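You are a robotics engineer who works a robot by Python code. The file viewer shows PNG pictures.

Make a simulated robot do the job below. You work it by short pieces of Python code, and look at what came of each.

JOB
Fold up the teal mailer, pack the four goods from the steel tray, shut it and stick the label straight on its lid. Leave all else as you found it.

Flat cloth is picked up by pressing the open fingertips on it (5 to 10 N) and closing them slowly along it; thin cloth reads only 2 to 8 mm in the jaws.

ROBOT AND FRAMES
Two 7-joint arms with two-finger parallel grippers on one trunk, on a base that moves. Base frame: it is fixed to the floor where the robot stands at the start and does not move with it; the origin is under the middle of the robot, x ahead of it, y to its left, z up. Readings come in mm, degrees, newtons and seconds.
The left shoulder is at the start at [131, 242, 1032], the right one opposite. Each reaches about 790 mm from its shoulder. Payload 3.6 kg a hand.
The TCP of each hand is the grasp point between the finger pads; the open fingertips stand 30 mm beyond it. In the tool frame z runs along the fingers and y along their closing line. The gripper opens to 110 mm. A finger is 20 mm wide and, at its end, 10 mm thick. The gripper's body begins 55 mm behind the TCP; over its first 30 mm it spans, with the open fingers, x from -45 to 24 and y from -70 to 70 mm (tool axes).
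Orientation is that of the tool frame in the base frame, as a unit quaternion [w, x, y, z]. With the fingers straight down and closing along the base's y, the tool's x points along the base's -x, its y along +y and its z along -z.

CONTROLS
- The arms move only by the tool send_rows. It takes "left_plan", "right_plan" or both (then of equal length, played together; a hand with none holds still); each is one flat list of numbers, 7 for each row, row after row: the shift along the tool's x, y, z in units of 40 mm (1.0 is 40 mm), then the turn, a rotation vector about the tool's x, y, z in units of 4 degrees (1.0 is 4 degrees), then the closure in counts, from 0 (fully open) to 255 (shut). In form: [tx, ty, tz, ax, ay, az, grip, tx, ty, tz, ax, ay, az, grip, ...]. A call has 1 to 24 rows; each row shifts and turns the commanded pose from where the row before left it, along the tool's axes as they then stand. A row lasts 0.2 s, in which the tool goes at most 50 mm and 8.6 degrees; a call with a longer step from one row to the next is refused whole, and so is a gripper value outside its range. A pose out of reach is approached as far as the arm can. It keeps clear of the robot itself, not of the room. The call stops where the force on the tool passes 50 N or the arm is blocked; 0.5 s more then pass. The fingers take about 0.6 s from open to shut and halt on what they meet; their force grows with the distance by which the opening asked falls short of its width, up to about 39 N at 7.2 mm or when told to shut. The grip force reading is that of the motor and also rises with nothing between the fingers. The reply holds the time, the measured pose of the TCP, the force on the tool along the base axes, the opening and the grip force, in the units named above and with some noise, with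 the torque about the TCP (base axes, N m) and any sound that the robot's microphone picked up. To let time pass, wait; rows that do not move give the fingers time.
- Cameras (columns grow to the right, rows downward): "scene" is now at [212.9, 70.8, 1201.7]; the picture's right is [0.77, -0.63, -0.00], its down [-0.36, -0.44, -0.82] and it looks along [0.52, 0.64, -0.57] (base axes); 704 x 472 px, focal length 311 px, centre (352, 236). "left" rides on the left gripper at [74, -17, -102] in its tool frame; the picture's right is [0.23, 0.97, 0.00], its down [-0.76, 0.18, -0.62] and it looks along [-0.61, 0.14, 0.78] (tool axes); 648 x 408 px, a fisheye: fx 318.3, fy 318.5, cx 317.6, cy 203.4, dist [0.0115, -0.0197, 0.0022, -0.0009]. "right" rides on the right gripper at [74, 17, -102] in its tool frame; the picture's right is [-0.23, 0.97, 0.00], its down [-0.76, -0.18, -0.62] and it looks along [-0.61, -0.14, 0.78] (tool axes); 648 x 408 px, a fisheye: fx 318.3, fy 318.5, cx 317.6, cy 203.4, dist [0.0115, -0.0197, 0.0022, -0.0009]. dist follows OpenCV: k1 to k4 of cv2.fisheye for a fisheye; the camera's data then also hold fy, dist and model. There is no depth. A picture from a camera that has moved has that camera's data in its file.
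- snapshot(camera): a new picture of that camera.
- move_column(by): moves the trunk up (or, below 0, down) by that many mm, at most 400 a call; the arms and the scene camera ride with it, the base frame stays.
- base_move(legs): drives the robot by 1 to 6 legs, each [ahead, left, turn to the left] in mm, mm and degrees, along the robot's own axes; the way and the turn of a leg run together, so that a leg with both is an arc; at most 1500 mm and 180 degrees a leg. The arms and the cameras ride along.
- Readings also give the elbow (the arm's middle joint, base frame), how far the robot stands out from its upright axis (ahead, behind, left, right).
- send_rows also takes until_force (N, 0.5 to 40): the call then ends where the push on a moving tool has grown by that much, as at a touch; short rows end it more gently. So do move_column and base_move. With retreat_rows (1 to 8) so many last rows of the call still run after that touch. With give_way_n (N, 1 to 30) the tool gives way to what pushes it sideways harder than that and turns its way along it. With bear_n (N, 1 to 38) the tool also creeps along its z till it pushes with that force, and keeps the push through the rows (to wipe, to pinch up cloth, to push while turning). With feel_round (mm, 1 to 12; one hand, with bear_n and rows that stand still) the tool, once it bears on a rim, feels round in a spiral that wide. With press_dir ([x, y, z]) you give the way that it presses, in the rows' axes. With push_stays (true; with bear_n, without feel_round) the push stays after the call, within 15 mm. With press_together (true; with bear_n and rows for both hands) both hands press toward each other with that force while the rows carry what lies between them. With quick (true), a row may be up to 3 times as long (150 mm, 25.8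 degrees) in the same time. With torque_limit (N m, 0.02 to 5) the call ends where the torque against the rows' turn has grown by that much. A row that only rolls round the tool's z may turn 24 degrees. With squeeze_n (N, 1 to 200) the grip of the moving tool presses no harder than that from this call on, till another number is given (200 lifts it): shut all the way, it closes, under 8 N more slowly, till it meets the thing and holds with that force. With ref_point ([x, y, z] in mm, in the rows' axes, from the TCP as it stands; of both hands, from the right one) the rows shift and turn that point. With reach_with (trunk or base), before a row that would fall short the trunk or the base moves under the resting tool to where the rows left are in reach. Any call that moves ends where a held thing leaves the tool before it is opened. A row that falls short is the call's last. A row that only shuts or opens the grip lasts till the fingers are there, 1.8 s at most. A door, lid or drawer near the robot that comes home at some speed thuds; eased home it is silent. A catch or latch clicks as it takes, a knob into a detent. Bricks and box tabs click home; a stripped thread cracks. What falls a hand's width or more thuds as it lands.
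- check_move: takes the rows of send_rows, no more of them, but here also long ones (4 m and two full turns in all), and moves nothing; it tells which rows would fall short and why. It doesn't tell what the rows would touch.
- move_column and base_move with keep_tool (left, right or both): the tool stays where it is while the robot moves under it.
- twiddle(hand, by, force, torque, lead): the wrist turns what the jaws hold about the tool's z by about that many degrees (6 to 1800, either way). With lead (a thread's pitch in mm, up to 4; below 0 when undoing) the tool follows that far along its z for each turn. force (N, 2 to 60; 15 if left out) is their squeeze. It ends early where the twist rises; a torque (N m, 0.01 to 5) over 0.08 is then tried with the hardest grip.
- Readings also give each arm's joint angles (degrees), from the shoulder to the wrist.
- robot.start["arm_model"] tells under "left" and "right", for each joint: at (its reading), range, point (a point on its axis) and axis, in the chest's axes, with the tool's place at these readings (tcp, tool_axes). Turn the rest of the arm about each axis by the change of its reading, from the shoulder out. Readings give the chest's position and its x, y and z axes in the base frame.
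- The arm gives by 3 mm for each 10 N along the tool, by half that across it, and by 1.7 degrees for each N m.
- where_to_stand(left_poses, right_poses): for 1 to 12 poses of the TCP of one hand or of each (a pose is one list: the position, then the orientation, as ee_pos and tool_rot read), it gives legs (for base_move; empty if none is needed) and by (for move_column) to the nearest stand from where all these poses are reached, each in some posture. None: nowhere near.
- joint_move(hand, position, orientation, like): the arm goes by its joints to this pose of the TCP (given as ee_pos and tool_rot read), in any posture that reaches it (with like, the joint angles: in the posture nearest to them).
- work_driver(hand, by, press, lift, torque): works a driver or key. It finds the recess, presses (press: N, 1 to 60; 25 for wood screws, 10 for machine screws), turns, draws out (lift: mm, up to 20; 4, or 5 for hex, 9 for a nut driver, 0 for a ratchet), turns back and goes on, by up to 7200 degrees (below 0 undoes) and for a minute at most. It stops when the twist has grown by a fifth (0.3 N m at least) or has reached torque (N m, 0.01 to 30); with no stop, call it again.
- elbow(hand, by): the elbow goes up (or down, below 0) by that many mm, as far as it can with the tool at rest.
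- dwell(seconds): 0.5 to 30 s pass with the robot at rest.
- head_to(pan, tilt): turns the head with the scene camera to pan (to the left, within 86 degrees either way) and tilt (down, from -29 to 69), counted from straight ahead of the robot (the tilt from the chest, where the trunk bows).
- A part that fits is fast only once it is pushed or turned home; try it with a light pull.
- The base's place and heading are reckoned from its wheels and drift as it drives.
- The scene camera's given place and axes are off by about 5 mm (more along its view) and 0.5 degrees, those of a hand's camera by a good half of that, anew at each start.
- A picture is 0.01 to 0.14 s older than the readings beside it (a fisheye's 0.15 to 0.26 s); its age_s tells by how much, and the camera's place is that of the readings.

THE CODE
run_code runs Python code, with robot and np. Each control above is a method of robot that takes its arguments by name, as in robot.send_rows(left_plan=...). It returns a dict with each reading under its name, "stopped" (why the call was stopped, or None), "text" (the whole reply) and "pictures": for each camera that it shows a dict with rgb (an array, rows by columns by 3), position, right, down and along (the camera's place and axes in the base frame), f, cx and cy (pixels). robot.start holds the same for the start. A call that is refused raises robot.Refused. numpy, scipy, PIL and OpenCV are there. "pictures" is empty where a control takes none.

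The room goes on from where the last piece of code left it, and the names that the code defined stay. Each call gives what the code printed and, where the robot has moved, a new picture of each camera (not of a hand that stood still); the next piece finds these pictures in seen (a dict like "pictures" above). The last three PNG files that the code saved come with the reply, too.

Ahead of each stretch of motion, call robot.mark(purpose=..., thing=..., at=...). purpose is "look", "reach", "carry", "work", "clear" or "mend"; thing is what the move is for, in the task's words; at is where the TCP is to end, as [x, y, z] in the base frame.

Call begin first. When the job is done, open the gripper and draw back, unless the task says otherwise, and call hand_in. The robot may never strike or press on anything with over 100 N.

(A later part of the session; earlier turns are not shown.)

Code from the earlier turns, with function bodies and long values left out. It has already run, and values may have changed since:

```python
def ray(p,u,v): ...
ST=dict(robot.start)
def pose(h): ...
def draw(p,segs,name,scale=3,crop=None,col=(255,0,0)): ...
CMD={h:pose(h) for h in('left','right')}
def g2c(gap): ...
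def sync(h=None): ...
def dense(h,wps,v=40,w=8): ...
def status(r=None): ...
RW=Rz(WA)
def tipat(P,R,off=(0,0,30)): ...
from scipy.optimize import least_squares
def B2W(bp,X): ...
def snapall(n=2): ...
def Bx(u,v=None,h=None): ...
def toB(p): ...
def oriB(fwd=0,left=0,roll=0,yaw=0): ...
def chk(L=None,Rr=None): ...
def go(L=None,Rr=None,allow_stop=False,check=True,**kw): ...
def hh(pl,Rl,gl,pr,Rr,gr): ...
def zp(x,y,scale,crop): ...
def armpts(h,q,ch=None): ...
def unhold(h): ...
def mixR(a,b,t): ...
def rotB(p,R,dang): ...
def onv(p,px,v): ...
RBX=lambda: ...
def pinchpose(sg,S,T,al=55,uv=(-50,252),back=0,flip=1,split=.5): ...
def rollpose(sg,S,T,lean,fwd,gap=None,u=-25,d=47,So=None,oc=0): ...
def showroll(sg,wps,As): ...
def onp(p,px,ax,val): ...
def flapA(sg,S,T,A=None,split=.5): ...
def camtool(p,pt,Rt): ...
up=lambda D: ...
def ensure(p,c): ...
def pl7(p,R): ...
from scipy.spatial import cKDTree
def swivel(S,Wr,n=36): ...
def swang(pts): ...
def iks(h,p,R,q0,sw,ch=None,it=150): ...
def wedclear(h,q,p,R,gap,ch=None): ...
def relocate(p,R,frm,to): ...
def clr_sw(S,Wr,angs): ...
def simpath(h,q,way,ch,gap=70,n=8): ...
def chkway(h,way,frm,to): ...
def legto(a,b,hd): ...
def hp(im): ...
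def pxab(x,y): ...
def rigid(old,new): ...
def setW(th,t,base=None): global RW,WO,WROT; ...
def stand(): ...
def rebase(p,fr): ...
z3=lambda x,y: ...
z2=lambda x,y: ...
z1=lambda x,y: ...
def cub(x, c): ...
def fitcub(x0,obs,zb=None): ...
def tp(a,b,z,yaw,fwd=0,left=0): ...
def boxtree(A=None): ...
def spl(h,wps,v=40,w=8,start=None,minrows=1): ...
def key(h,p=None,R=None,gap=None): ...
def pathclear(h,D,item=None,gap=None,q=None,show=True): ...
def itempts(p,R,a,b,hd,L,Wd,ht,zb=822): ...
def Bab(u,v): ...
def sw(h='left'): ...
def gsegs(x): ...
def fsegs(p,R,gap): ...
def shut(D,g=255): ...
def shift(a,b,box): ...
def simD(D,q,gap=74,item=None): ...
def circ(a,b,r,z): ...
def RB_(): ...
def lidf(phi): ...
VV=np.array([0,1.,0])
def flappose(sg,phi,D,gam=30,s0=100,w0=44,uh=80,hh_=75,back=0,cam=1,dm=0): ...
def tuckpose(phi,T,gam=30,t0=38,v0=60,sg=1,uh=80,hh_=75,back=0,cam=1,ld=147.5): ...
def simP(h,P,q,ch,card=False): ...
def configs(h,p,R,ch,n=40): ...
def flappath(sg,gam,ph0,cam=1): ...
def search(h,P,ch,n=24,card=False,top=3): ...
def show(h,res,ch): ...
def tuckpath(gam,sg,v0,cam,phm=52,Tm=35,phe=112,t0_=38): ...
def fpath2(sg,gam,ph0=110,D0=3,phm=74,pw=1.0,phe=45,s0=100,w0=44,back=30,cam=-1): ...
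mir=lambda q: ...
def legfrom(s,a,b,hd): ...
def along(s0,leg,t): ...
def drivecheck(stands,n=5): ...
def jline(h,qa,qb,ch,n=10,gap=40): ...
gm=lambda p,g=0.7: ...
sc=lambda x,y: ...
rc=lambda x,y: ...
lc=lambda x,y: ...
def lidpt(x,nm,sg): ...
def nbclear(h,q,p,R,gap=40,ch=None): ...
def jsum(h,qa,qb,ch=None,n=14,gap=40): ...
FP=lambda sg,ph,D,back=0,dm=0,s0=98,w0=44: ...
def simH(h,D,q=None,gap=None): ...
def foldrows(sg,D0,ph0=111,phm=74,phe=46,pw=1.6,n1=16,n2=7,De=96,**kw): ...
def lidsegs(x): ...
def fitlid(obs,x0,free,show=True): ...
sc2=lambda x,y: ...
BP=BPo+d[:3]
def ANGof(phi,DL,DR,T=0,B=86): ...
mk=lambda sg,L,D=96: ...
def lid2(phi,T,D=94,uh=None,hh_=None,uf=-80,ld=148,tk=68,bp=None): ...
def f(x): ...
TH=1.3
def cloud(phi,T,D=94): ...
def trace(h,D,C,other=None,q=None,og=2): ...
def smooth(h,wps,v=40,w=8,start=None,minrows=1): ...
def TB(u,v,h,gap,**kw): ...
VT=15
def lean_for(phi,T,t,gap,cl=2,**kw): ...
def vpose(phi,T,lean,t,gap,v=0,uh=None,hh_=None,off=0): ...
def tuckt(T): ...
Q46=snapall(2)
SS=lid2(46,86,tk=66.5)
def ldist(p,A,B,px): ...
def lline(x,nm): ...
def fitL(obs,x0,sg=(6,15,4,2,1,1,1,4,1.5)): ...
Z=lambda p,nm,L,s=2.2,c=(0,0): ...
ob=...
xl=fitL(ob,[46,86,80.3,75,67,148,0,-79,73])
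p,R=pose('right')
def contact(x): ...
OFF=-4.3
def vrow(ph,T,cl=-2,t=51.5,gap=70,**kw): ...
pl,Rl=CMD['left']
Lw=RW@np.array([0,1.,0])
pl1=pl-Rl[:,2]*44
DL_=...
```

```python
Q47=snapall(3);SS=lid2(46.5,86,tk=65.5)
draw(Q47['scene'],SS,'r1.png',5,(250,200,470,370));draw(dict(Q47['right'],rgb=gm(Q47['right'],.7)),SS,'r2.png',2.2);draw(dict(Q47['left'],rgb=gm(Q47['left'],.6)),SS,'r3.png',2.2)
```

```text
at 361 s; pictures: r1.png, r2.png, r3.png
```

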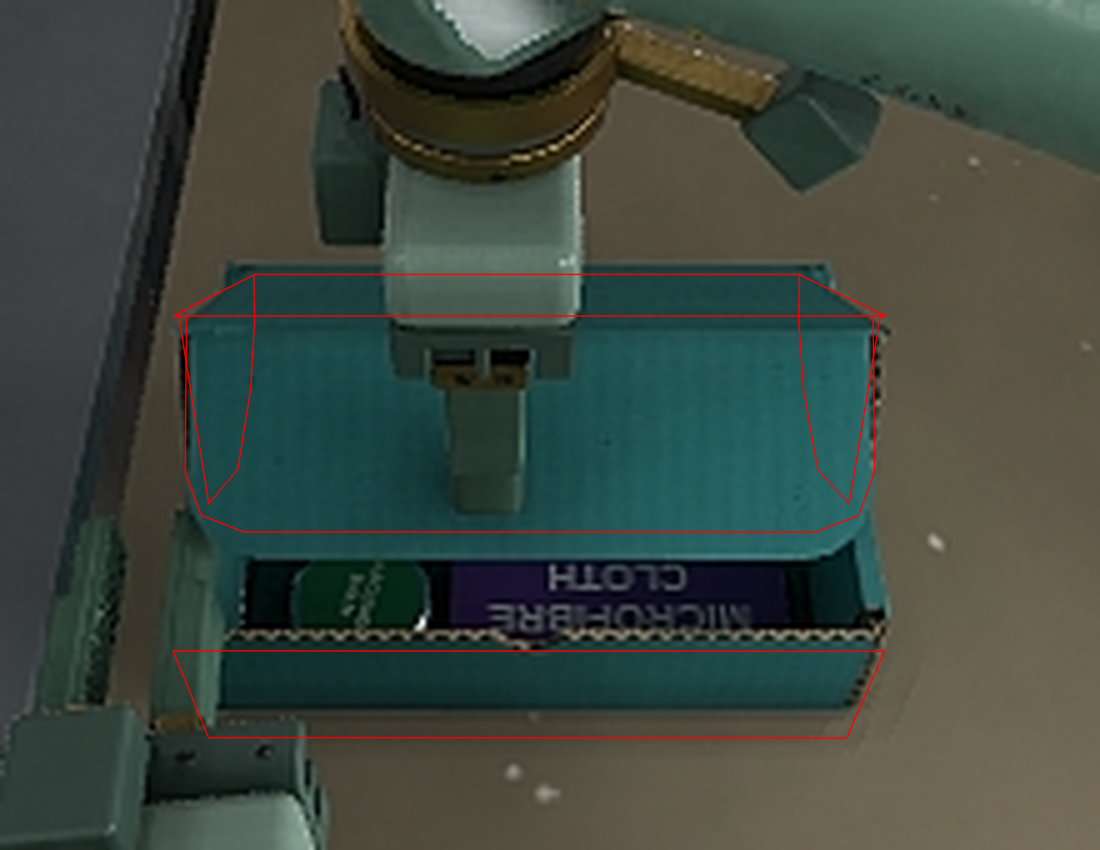

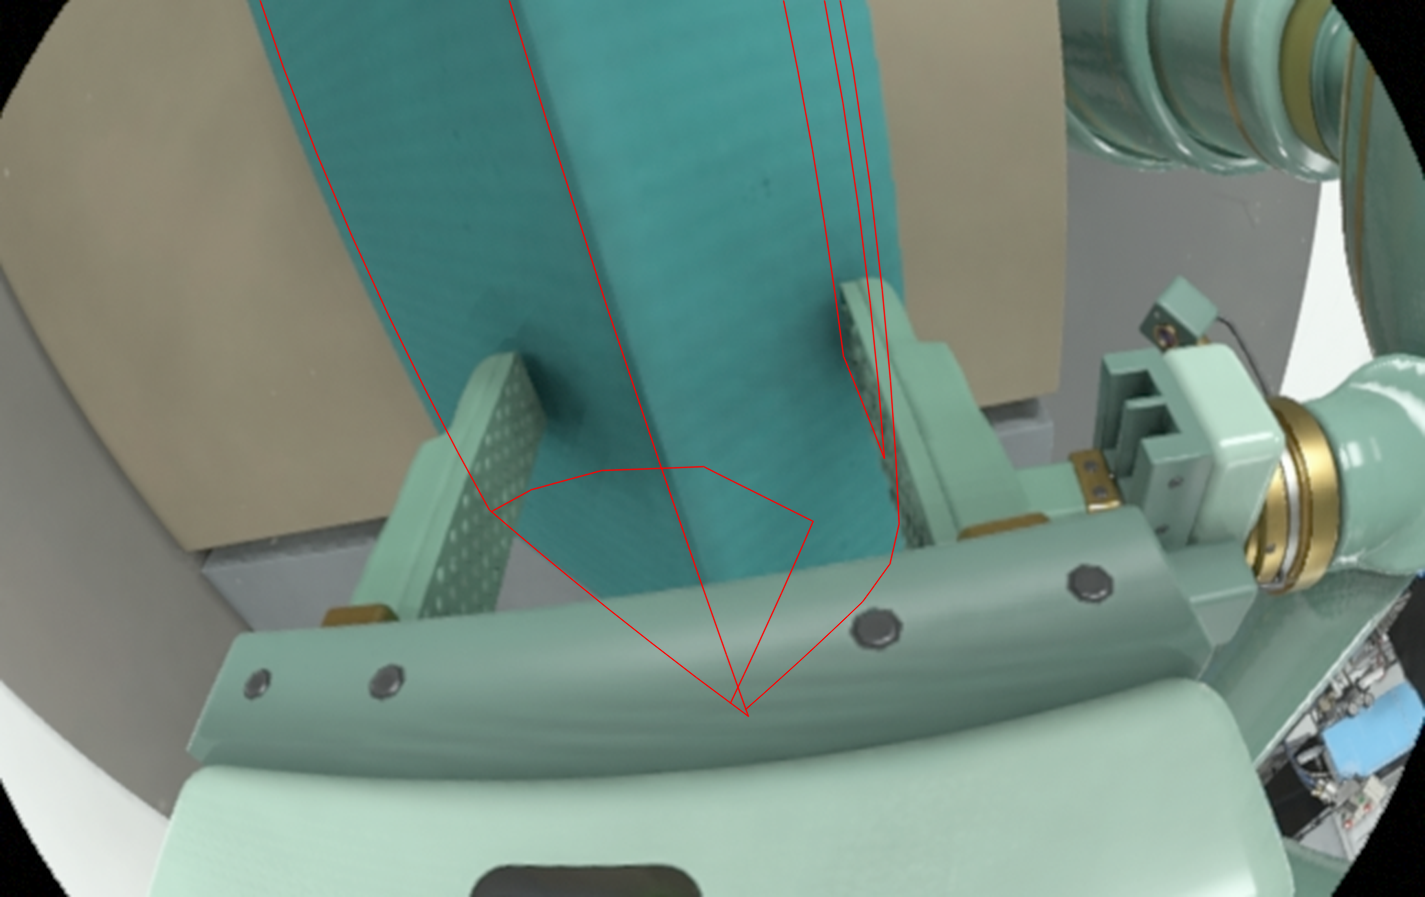

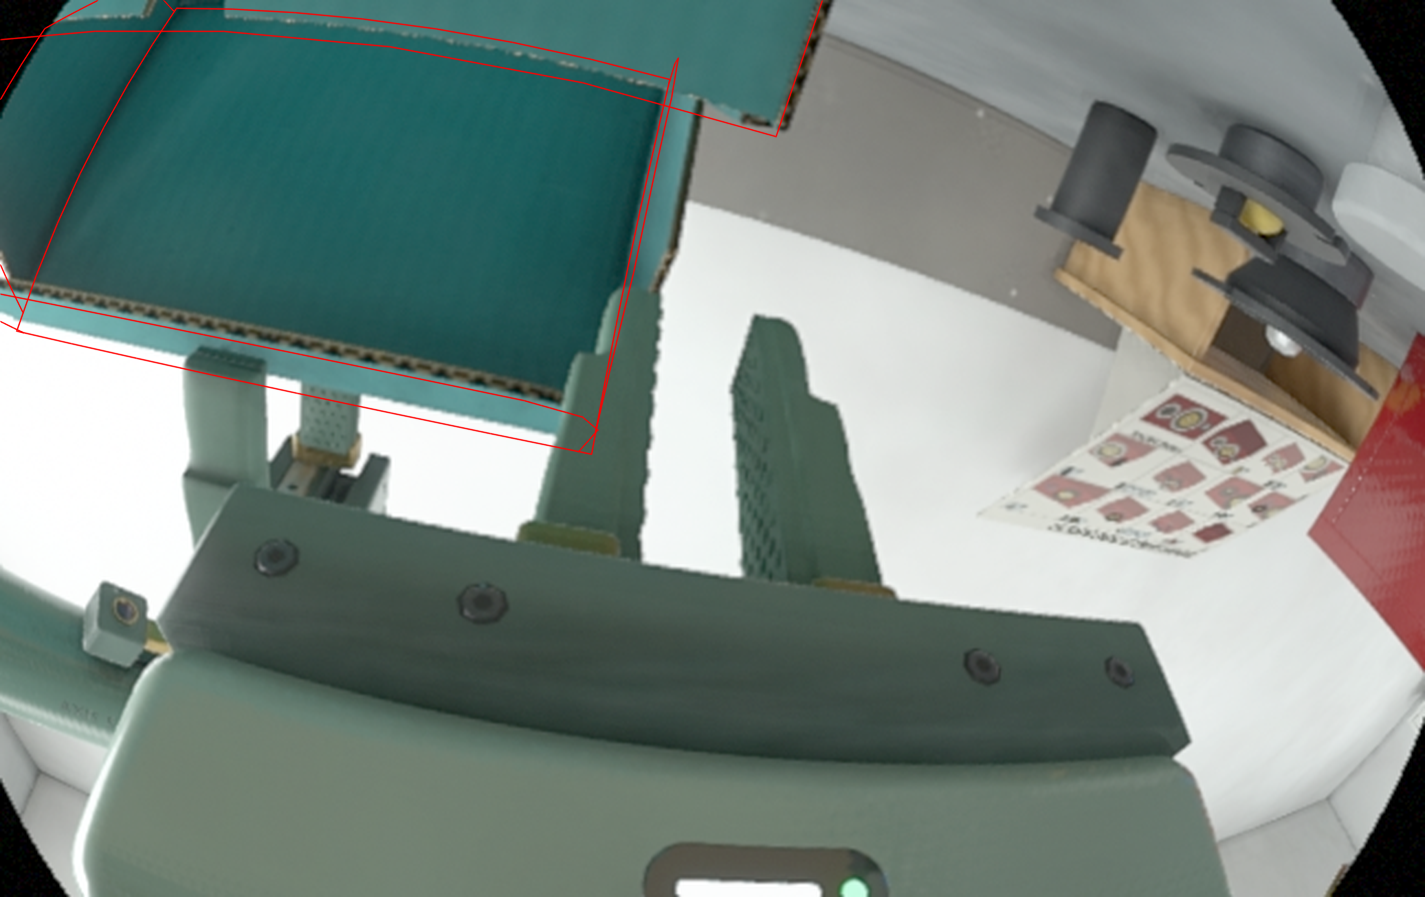

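```python
sz=(5,(250,200))
ob=Z(Q47['right'],'ridge',[(520,0),(612,290),(700,585)])+Z(Q47['right'],'tipo',[(868,0),(890,140),(903,280)])+Z(Q47['right'],'hinge',[(247,0),(350,250),(437,430)])\
 +Z(Q47['left'],'tipm',[(0,282),(280,337),(560,397)])+Z(Q47['left'],'ridge',[(0,318),(180,355),(550,430)])+Z(Q47['scene'],'tipo',[(330,558),(730,559)],*sz)+Z(Q47['scene'],'hinge',[(300,266),(750,267)],*sz)\
 +Z(Q47['scene'],'fw',[(300,634),(800,634)],*sz)+Z(Q47['left'],'fw',[(230,16),(450,42),(660,90)])
xl=fitL(ob,[44,82,84,74.2,66.5,148,0,-74,73]);contact(xl)
for h in('left','right'):print(h,toB(Q47[h]['position']))
```

```text
phi,T,uh,hh,tk,ld,yaw,uf,hf [ 44.3  80.5  83.8  72.2  68.9 147.6  -0.4 -73.2  73. ] [ 0.2 -1.   2.4 -0.1 -0.8 -0.3  1.3 -1.  -0.7 -1.3 -0.7  0.7  0.6  0.2 -0.2 -0.6 -0.3 -0.1  0.2 -0.3  0.4 -1.2  0.   0.9]
front finger t 45.9 off 1.3 | rear finger s 107.7 off 2.0 | tuck tip [-77.4   0.  134.6]
left [-200.    89.6   68.3]
right [-45.8 -60.4 279.4]
at 361 s; pictures: none, as the robot has not moved
```

```python
UH,HH=83.8,73.5;OFF=0.;LD_=147.7
D=[vrow(ph,T,cl=0,t=t) for ph,T,t in((43,84,46.5),(41,89,47.5),(38.5,94,48),(35.5,98.5,48.5),(32.5,102,49),(31.5,103,49))]
for p,R,g in D: print(toB(p).round(1),round(np.degrees(np.arccos(-R[2,2])),1),hh(*pose('left'),18,p,R,70))
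print(toB(CMD['right'][0]).round(1),toB(pose('right')[0]).round(1))
sync('left')
robot.mark(purpose='work',thing="mailer's lid and tuck flap",at=[float(a) for a in D[-1][0]])
```

```text
[-25.2  15.  174.7] 0.0 (np.float64(71.7), 'f-', 'f+')
[-27.2  15.  167.9] 3.3 (np.float64(71.2), 'f-', 'f+')
[-28.5  15.  160.3] 6.3 (np.float64(69.6), 'body', 'f+')
[-30.1  15.  152. ] 9.5 (np.float64(62.9), 'body', 'body')
[-31.6  15.  144.4] 12.7 (np.float64(54.1), 'body', 'body')
[-31.9  15.  142. ] 13.5 (np.float64(52.1), 'body', 'body')
[-24.6  15.  176.6] [-25.5  12.8 180. ]
at 361 s; pictures: none, as the robot has not moved
```

```python
sync();dz=np.array([0,0,-1.5])
D=[(p+dz,R,g) for p,R,g in D]
r=go(None,D,allow_stop=True);print(ST['right_wrist_torque'],toB(pose('right')[0]))
Q48=snapall(3);SS=lid2(31.5,103,tk=67,uf=-73.2)
draw(Q48['scene'],SS,'r1.png',5,(250,200,470,370));draw(dict(Q48['right'],rgb=gm(Q48['right'],.7)),SS,'r2.png',2.2);draw(dict(Q48['left'],rgb=gm(Q48['left'],.6)),SS,'r3.png',2.2)
```

```text
t=362.6 stopped: None | right joints allow a turn about the tool's z of: [130.0, -210.0] ; stops so far: 1
  left W [104.4 168.1 950.5] F [-0.8  0.3  0.7] gap 18.2 gf 0.1 err [-0.   0.2  0.1] 0.1 q [  43   32 -103  127   -3 -132  147]
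  right W [161.3  65.1 963.3] F [-1.7  0.3  2.7] gap 69.1 gf 1.2 err [-2.5  0.3 -1.2] 0.2 q [  65   10  -74  104   95 -130   39]
[-0.03, 0.0, 0.0] [-34.4  15.3 139.3]
at 363 s; pictures: scene, right, r1.png, r2.png, r3.png
```

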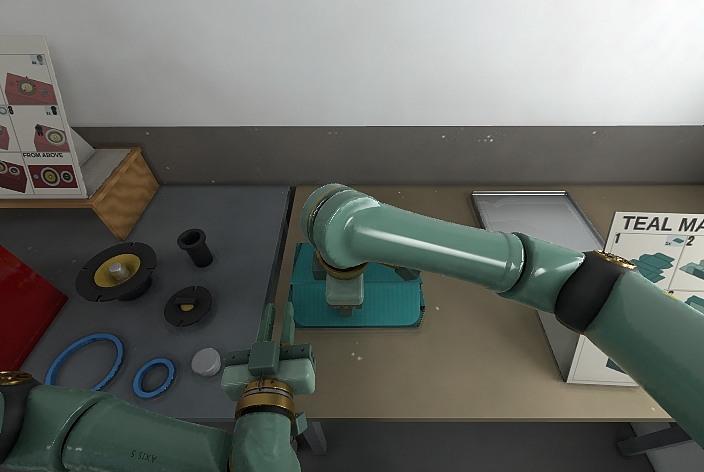

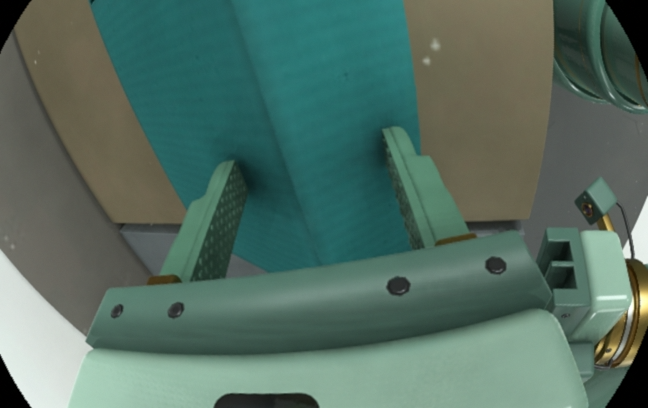

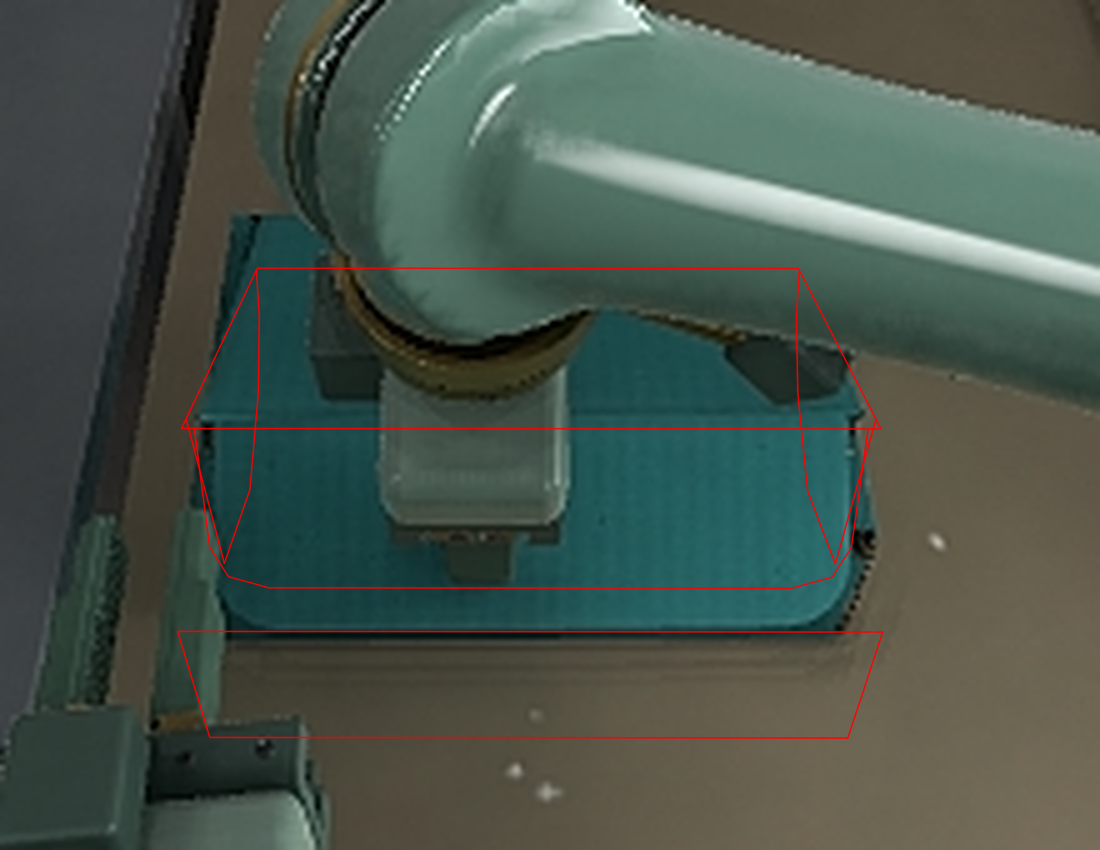

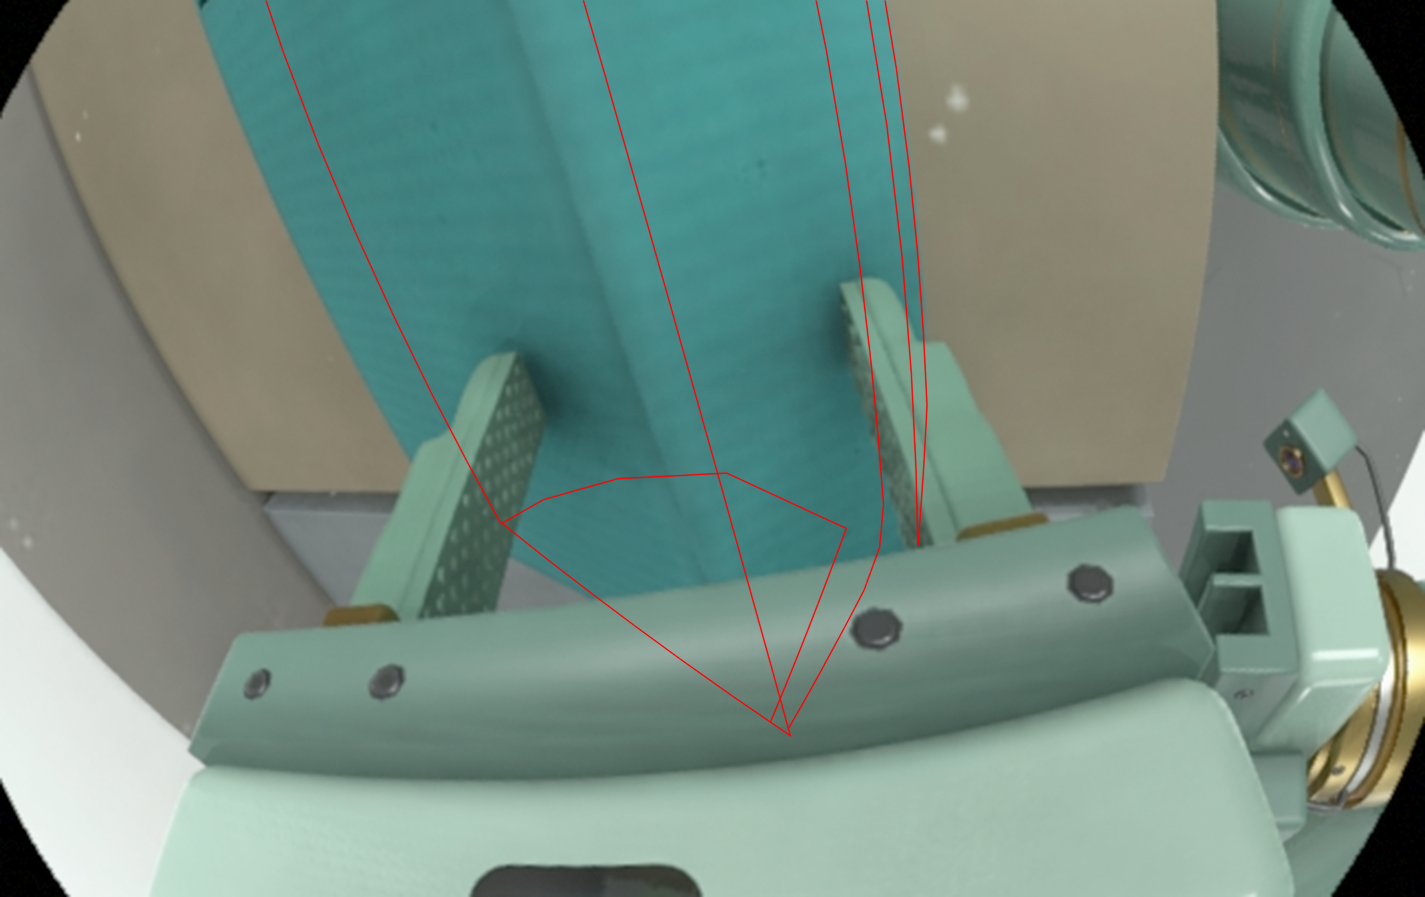

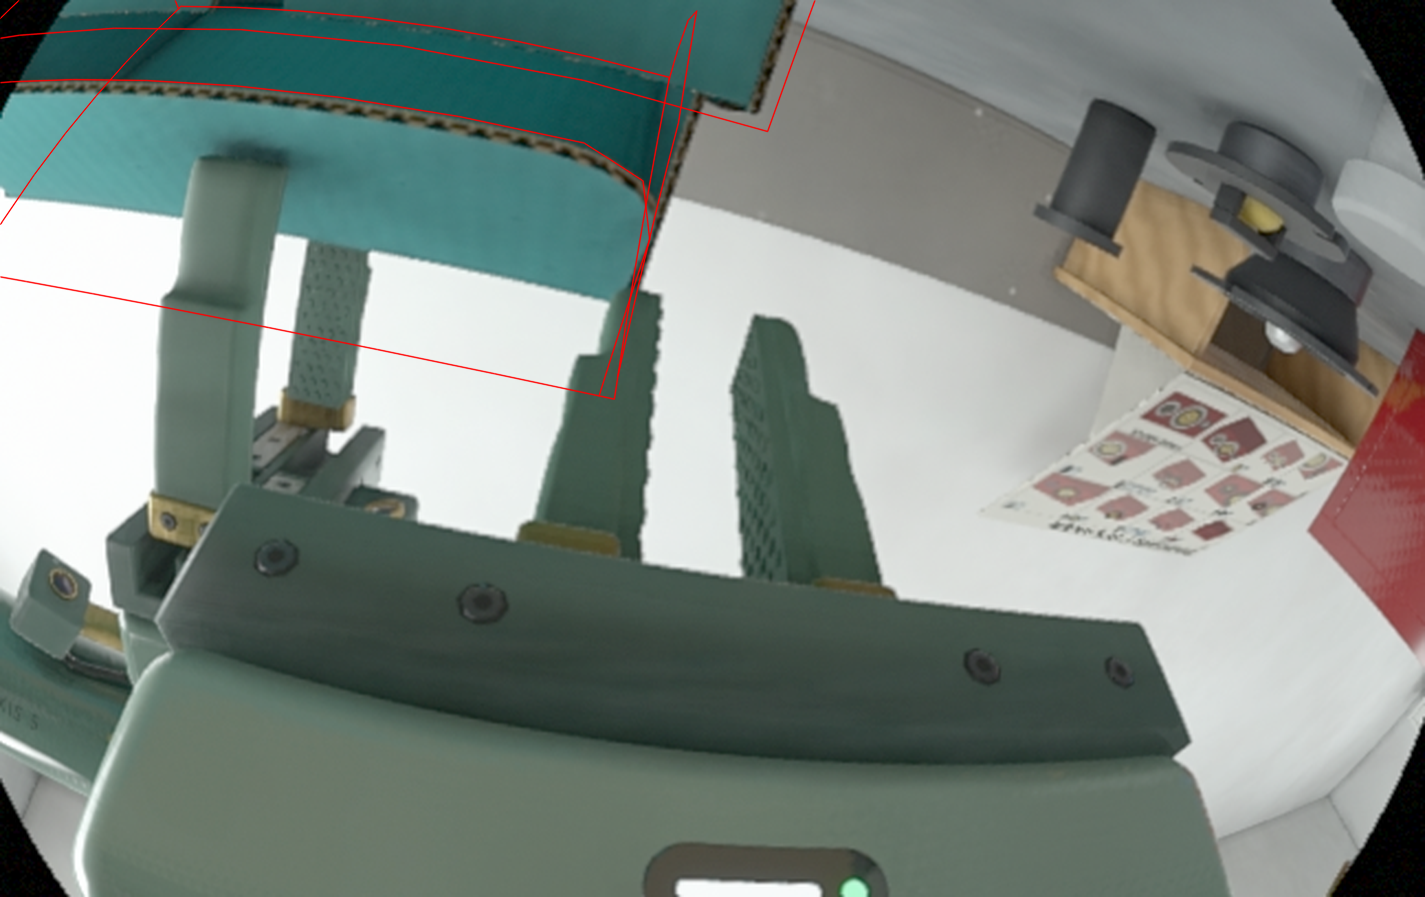

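```python
ob=Z(Q48['right'],'ridge',[(512,0),(605,290),(705,580)])+Z(Q48['right'],'tipo',[(885,0),(910,160),(923,330)])+Z(Q48['right'],'hinge',[(198,0),(300,240),(410,460)])\
 +Z(Q48['left'],'tipm',[(30,88),(280,100),(520,142)])+Z(Q48['left'],'ridge',[(20,198),(290,236),(600,298)])+Z(Q48['scene'],'tipo',[(330,629),(730,628)],*sz)+Z(Q48['scene'],'hinge',[(275,215)],*sz)+Z(Q48['scene'],'ridge',[(270,415),(700,412)],*sz)\
 +Z(Q48['left'],'fw',[(290,12),(450,33),(660,78)])
xl=fitL(ob,[25,65,115,73.5,67,147.7,0,-42,73],sg=(9,20,9,1,1,.7,1,9,.7));contact(xl)
print('front bottom',onp(Q48['scene'],zp(530,640,*sz),2,-3),onp(Q47['scene'],zp(530,710,*sz),2,-3),'left back corner',onp(Q48['scene'],zp(232,215,*sz),2,75),'right front',onp(Q48['scene'],zp(876,540,*sz),2,75))
```

```text
phi,T,uh,hh,tk,ld,yaw,uf,hf [ 23.4  62.5 111.5  72.   68.  147.2   0.3 -38.9  72.2] [ 0.2  0.5  0.   0.  -0.5  0.6  0.6 -1.9  0.2 -0.5 -0.4  0.6 -0.2  0.2 -0.3 -0.8 -0.9  0.2 -0.4 -0.1 -0.7  0.1 -0.3]
front finger t 46.8 off 0.2 | rear finger s 114.9 off -0.7 | tuck tip [-76.4   0.   87.6]
front bottom [-39.  -1.  -3.] [-66.8  -1.2  -3. ] left back corner [110.6 122.   75. ] right front [ -39.  -121.2   75. ]
at 363 s; pictures: none, as the robot has not moved
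```

```python
UH,HH=111.5,72.8;LD_=147.5
def cloud(phi,T,D=90):
    s,n=lidf(phi);t=s*np.cos(np.radians(T))+n*np.sin(np.radians(T));H0=np.array([UH,0,HH]);g=lambda a,b,st=4:np.arange(a,b+.1,st)
    L=[H0+s*a+VV*v for a in g(0,148) for v in g(-108,108)];Tk=[H0+s*148+t*a+VV*v for a in g(0,68) for v in g(-104,104)]
    Fl=[H0+sg*VV*111+s*a+n*b for sg in(1,-1) for a in g(0,140) for b in g(0,64) if b<=(141-a)*2.8 and b<=np.interp(a,[2,8,28,65],[0,18,42,65])]
    Wl=[[u,v,h] for u in(UH-157,UH) for v in g(-120,120) for h in g(0,73)]+[[u,sg*v,h] for sg in(1,-1) for v in(112,122) for u in g(UH-152,UH) for h in g(0,76)]
    return {k:cKDTree(B2W(BP,np.array(v))) for k,v in(('lid',L),('tuck',Tk),('flap',Fl),('wall',Wl))}
def backstop(gap,depth=18,v=58,f=15,l=-35):
    R=oriB(fwd=f,left=l);return tipat(Bx(UH+1.3,v,HH+.5)-R[:,0]*(10+gap)+R[:,2]*depth,R),R
C1=cloud(23.4,62.5);pb_,Rb_=backstop(7)
wps=[TB(-45,175,128,14,fwd=74,left=-6),TB(25,190,135,6,fwd=52,left=-16),TB(105,135,120,0,fwd=26,left=-30),(backstop(10,-14)[0],Rb_,0),(pb_,Rb_,0)]
DL_=smooth('left',wps,v=42,w=8.3);q=trace('left',DL_,C1,pose('right'),og=70);print(chk(DL_));simH('left',DL_)
for ph,T in((23.4,78),(30,103),(20,103)):
    p,R,g=vrow(ph,T,cl=2,t=48);print(ph,T,hh(pb_,Rb_,0,p,R,70),round(np.degrees(np.arccos(-R[2,2])),1))
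```

```text
[-55 157 125] box 36 f-/tuck hh ((76.3), 'body', 'body') low 878 [  53   43 -111  134   -3 -121  145] 
[-41 177 129] box 55 f-/lid hh ((90.0), 'body', 'body') low 895 [  65   51 -117  138   -2 -105  141] 
[-18 185 132] box 59 f-/flap hh ((89.2), 'body', 'body') low 918 [  76   56 -119  138    5  -89  135] 
[  8 189 135] box 65 f-/flap hh ((96.5), 'body', 'body') low 940 [  86   58 -119  135   13  -72  127] 
[ 32 189 134] box 68 f-/flap hh ((102.7), 'body', 'body') low 948 [  94   58 -121  129   23  -56  118] 
[ 57 180 131] box 63 f-/flap hh ((100.6), 'body', 'body') low 945 [ 101   54 -124  121   34  -42  109] 
[ 81 163 127] box 53 f-/flap hh ((95.1), 'body', 'body') low 941 [ 108   46 -130  111   49  -27   98] 
[100 142 122] box 42 f-/flap hh ((95.6), 'body', 'body') low 937 [ 116   32 -145  100   81   -7   72] 
[117 110 112] box 28 f+/wall hh ((87.7), 'body', 'body') low 927 [ 102   34 -125   89  117  -25   41] 
[128  74  95] box 16 f+/lid hh ((64.4), 'cam', 'body') low 911 [  95   28 -117   78  128  -33   35] 
[133  48  63] box 7 f+/lid hh ((60.7), 'cam', 'body') low 879 [  89   23 -115   70  130  -34   32] 
True
left box 0 card 410 nb 94 [  89   23 -115   70  130  -34   32] sw 70 mg 2 dq 36 e 0 n 11
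23.4 78 (np.float64(62.2), 'cam', 'body') 22.2
30 103 (np.float64(48.7), 'body', 'f-') 16.3
20 103 (np.float64(49.8), 'cam', 'body') 26.3
at 363 s; pictures: scene
```

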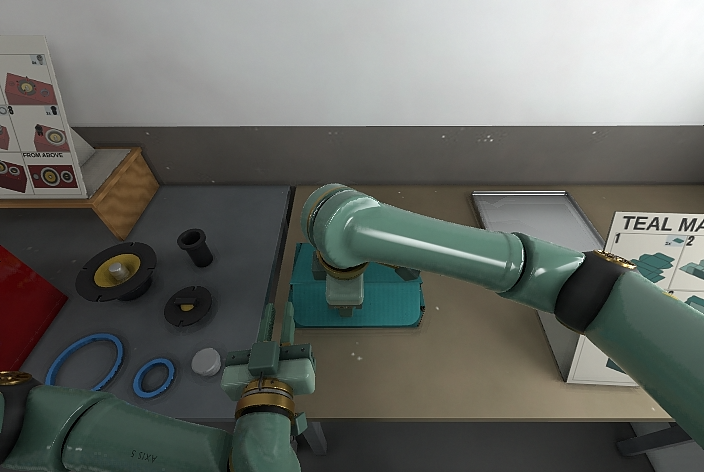

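```python
pb_,Rb_=backstop(7,v=62,f=12,l=-24)
wps=[TB(-50,165,126,14,fwd=73,left=0),TB(10,175,135,6,fwd=46,left=-3),TB(95,130,122,0,fwd=20,left=-16),(backstop(10,-14,v=64,f=12,l=-24)[0],Rb_,0),(pb_,Rb_,0)]
DL_=smooth('left',wps,v=42,w=8.3);q=trace('left',DL_,C1,pose('right'),og=70);print(chk(DL_));simH('left',DL_)
for ph,T in((23.4,78),(30,103),(20,103)):
    p,R,g=vrow(ph,T,cl=2,t=48);print(ph,T,hh(pb_,Rb_,0,p,R,70))
```

```text
[-55 157 125] box 37 f-/tuck hh ((70.9), 'body', 'body') low 882 [  50   42 -106  134    2 -124  143] 
[-42 168 128] box 46 f-/lid hh ((69.8), 'body', 'body') low 904 [  57   46 -105  138   11 -117  138] 
[-24 171 132] box 46 f-/flap hh ((61.7), 'body', 'body') low 931 [  63   49 -101  139   24 -109  132] 
[ -5 174 135] box 49 f-/flap hh ((63.3), 'body', 'body') low 951 [  70   50  -98  137   37 -101  126] 
[ 15 175 134] box 51 f-/flap hh ((66.3), 'body', 'body') low 951 [ 76  50 -96 132  49 -92 118] 
[ 39 168 131] box 48 f-/flap hh ((65.1), 'body', 'body') low 948 [ 80  49 -94 124  59 -81 107] 
[ 65 154 128] box 41 f-/flap hh ((62.2), 'body', 'body') low 945 [ 83  46 -93 114  71 -73  95] 
[ 89 136 123] box 36 f-/flap hh ((70.8), 'body', 'body') low 941 [ 85  41 -93 102  85 -69  83] 
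[112 109 114] box 30 f+/flap hh ((57.8), 'cam', 'body') low 932 [ 84  34 -91  89  95 -67  72] 
[128  76  95] box 18 f+/lid hh ((45.1), 'cam', 'body') low 913 [ 81  27 -89  77 102 -65  63] 
[133  55  61] box 8 f+/lid hh ((41.9), 'cam', 'body') low 879 [ 77  22 -89  69 102 -62  59] 
True
left box 0 card 410 nb 97 [ 77  22 -89  69 102 -62  59] sw 95 mg 5 dq 14 e 0 n 11
23.4 78 (np.float64(46.4), 'cam', 'body')
30 103 (np.float64(30.4), 'cam', 'body')
20 103 (np.float64(36.0), 'cam', 'body')
at 363 s; pictures: scene
```

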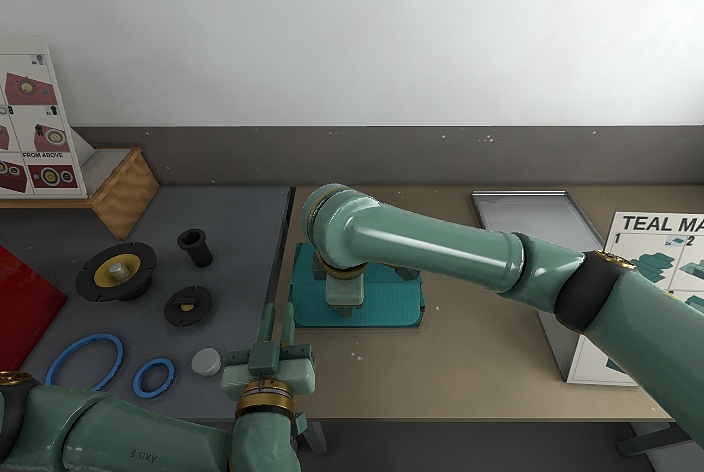

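```python
robot.mark(purpose='mend',thing="mailer's back wall, to steady the box",at=[float(a) for a in pb_])
DL_=smooth('left',wps[:-1],v=42,w=8.3);DL_+=[(*backstop(10,-10,v=64,f=12,l=-24),255)]
r=go(DL_,allow_stop=True)
Q49=snapall(2);SS=lid2(23.4,62.5,tk=67,uf=-45.5)
draw(Q49['scene'],SS,'r1.png',5,(230,170,450,370));draw(dict(Q49['left'],rgb=gm(Q49['left'],.7)),SS,'r3.png',2.2)
```

```text
t=365.9 stopped: None | left joints allow a turn about the tool's z of: [230.0, -150.0] ; stops so far: 1
  left W [321.  129.4 936. ] F [ 0.2 -0.9  0.7] gap 0.3 gf 29.6 err [ 0.   0.4 -1.2] 0.4 q [ 80  25 -88  74 103 -65  61]
  right W [163.7  65.3 963.1] F [-1.3  0.6  1.4] gap 69.2 gf 0.1 err [-0.1  0.5 -1.4] 0.2 q [  65   10  -74  104   95 -130   39]
at 366 s; pictures: scene, left, r1.png, r3.png
```

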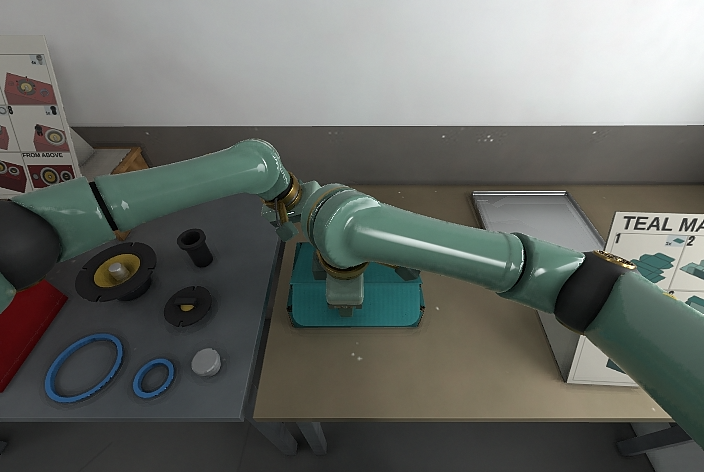

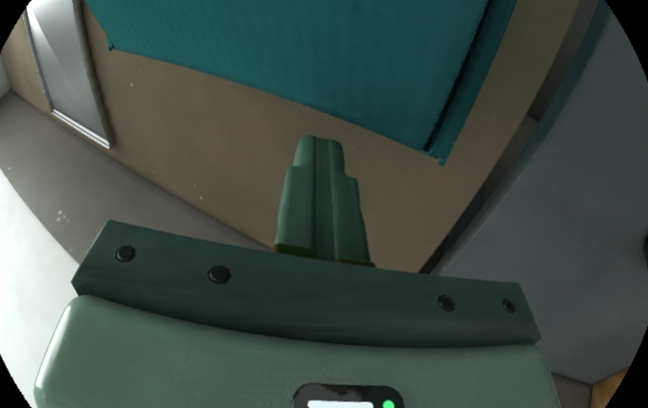

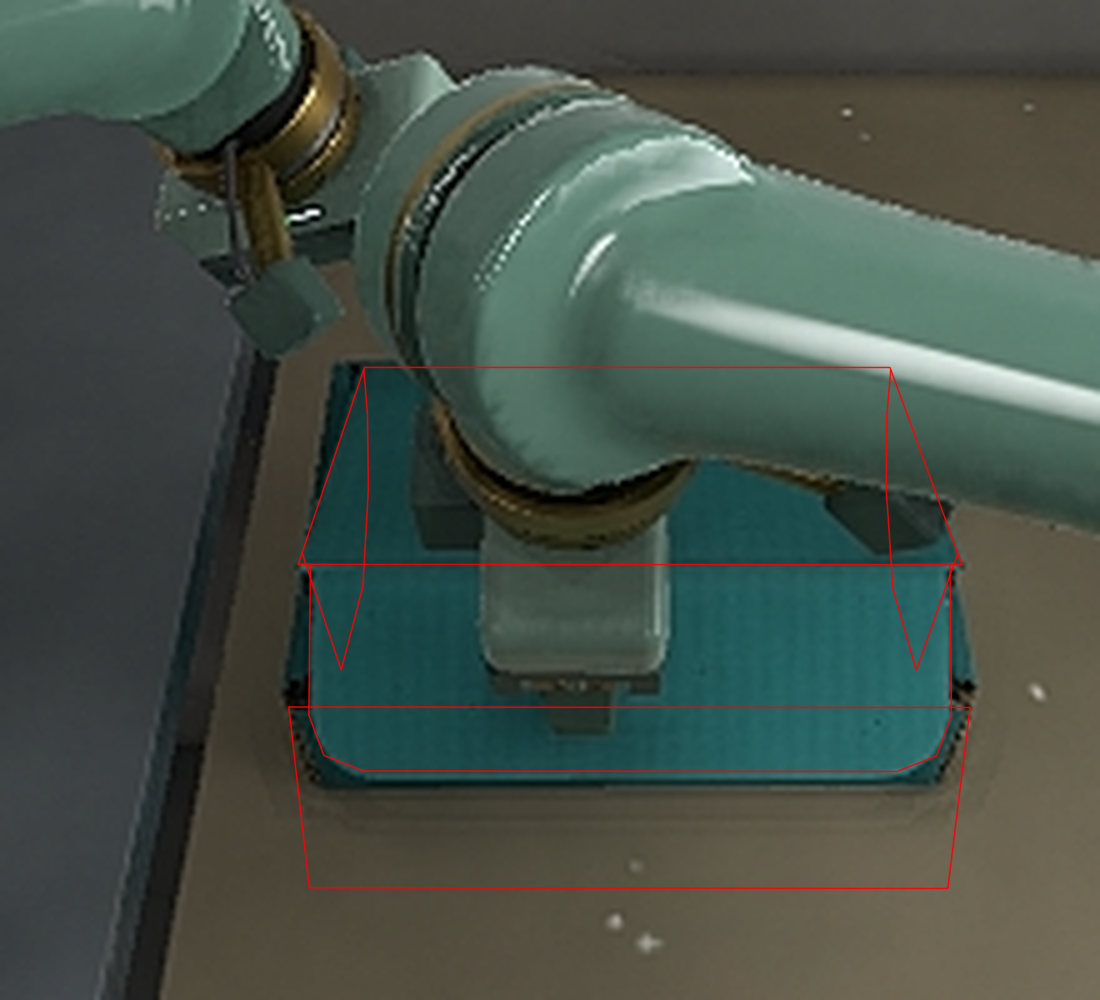

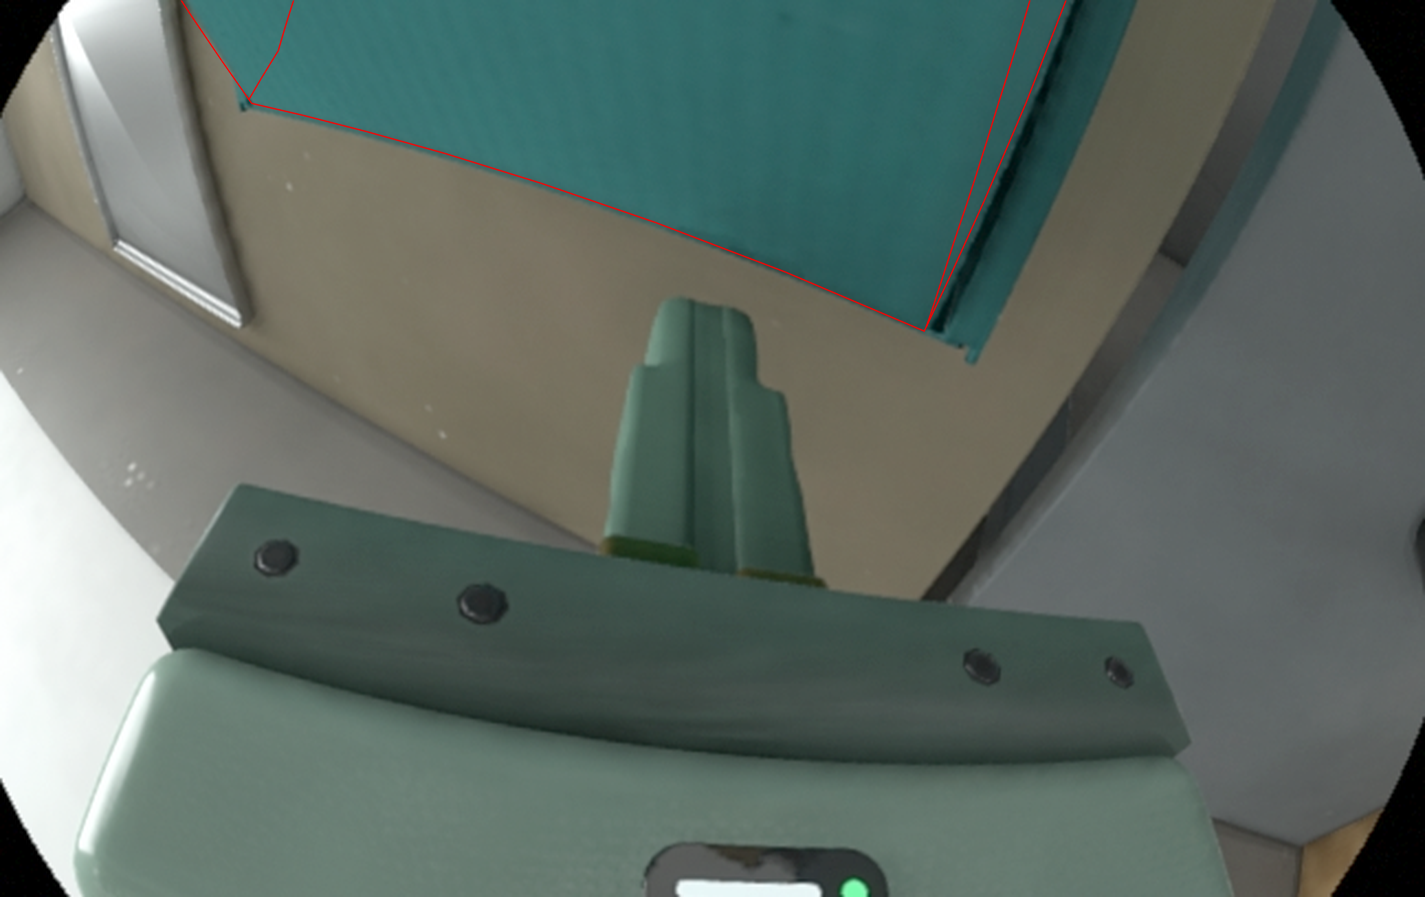

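```python
DL_=dense('left',[(*backstop(6,12,v=62,f=12,l=-24),255,1),(*backstop(0.3,18,v=62,f=12,l=-24),255,1)])
r=go(DL_,allow_stop=True,quiet=True)
D=[vrow(ph,T,cl=c_,t=47.5) for ph,T,c_ in((23.4,69,0.5),(23.6,76,1.5),(25,82,2.5),(27,88,2.5),(27.5,89.5,2.5))]
for p,R,g in D: print(toB(p).round(1),round(np.degrees(np.arccos(-R[2,2])),1),hh(*CMD['left'],0,p,R,70))
print(toB(pose('right')[0]).round(1))
robot.mark(purpose='work',thing="mailer's lid and tuck flap",at=[float(a) for a in D[-1][0]])
r=go(None,D,allow_stop=True)
Q50=snapall(3);SS=lid2(27.5,89.5,tk=68,uf=-45.5)
draw(Q50['scene'],SS,'r1.png',5,(250,200,470,370));draw(dict(Q50['right'],rgb=gm(Q50['right'],.7)),SS,'r2.png',2.2);draw(dict(Q50['left'],rgb=gm(Q50['left'],.7)),SS,'r3.png',2.2)
```

```text
[-33.7  15.  137.5] 17.5 (np.float64(40.0), 'cam', 'body')
[-31.4  15.  135.4] 20.5 (np.float64(40.3), 'cam', 'body')
[-27.6  15.  136.7] 21.5 (np.float64(38.8), 'cam', 'body')
[-21.6  15.  139.1] 20.3 (np.float64(35.2), 'cam', 'body')
[-20.   15.  139.6] 19.7 (np.float64(34.3), 'cam', 'body')
[-32.2  15.7 139. ]
t=368.1 stopped: None | right joints allow a turn about the tool's z of: [150.0, -210.0] ; stops so far: 1
  left W [319.1 115.1 911.7] F [4.5 0.  2.6] gap 0.3 gf 29.5 err [ 2.4 -0.6  1.5] 0.2 q [ 77  23 -88  72 100 -63  61]
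  right W [173.5  64.9 962. ] F [-4.6  0.1  1.1] gap 69.7 gf 2.0 err [-2.3  0.2 -1.6] 0.3 q [  64   11  -75  105   87 -129   38]
at 368 s; pictures: scene, right, left, r1.png, r2.png, r3.png
```

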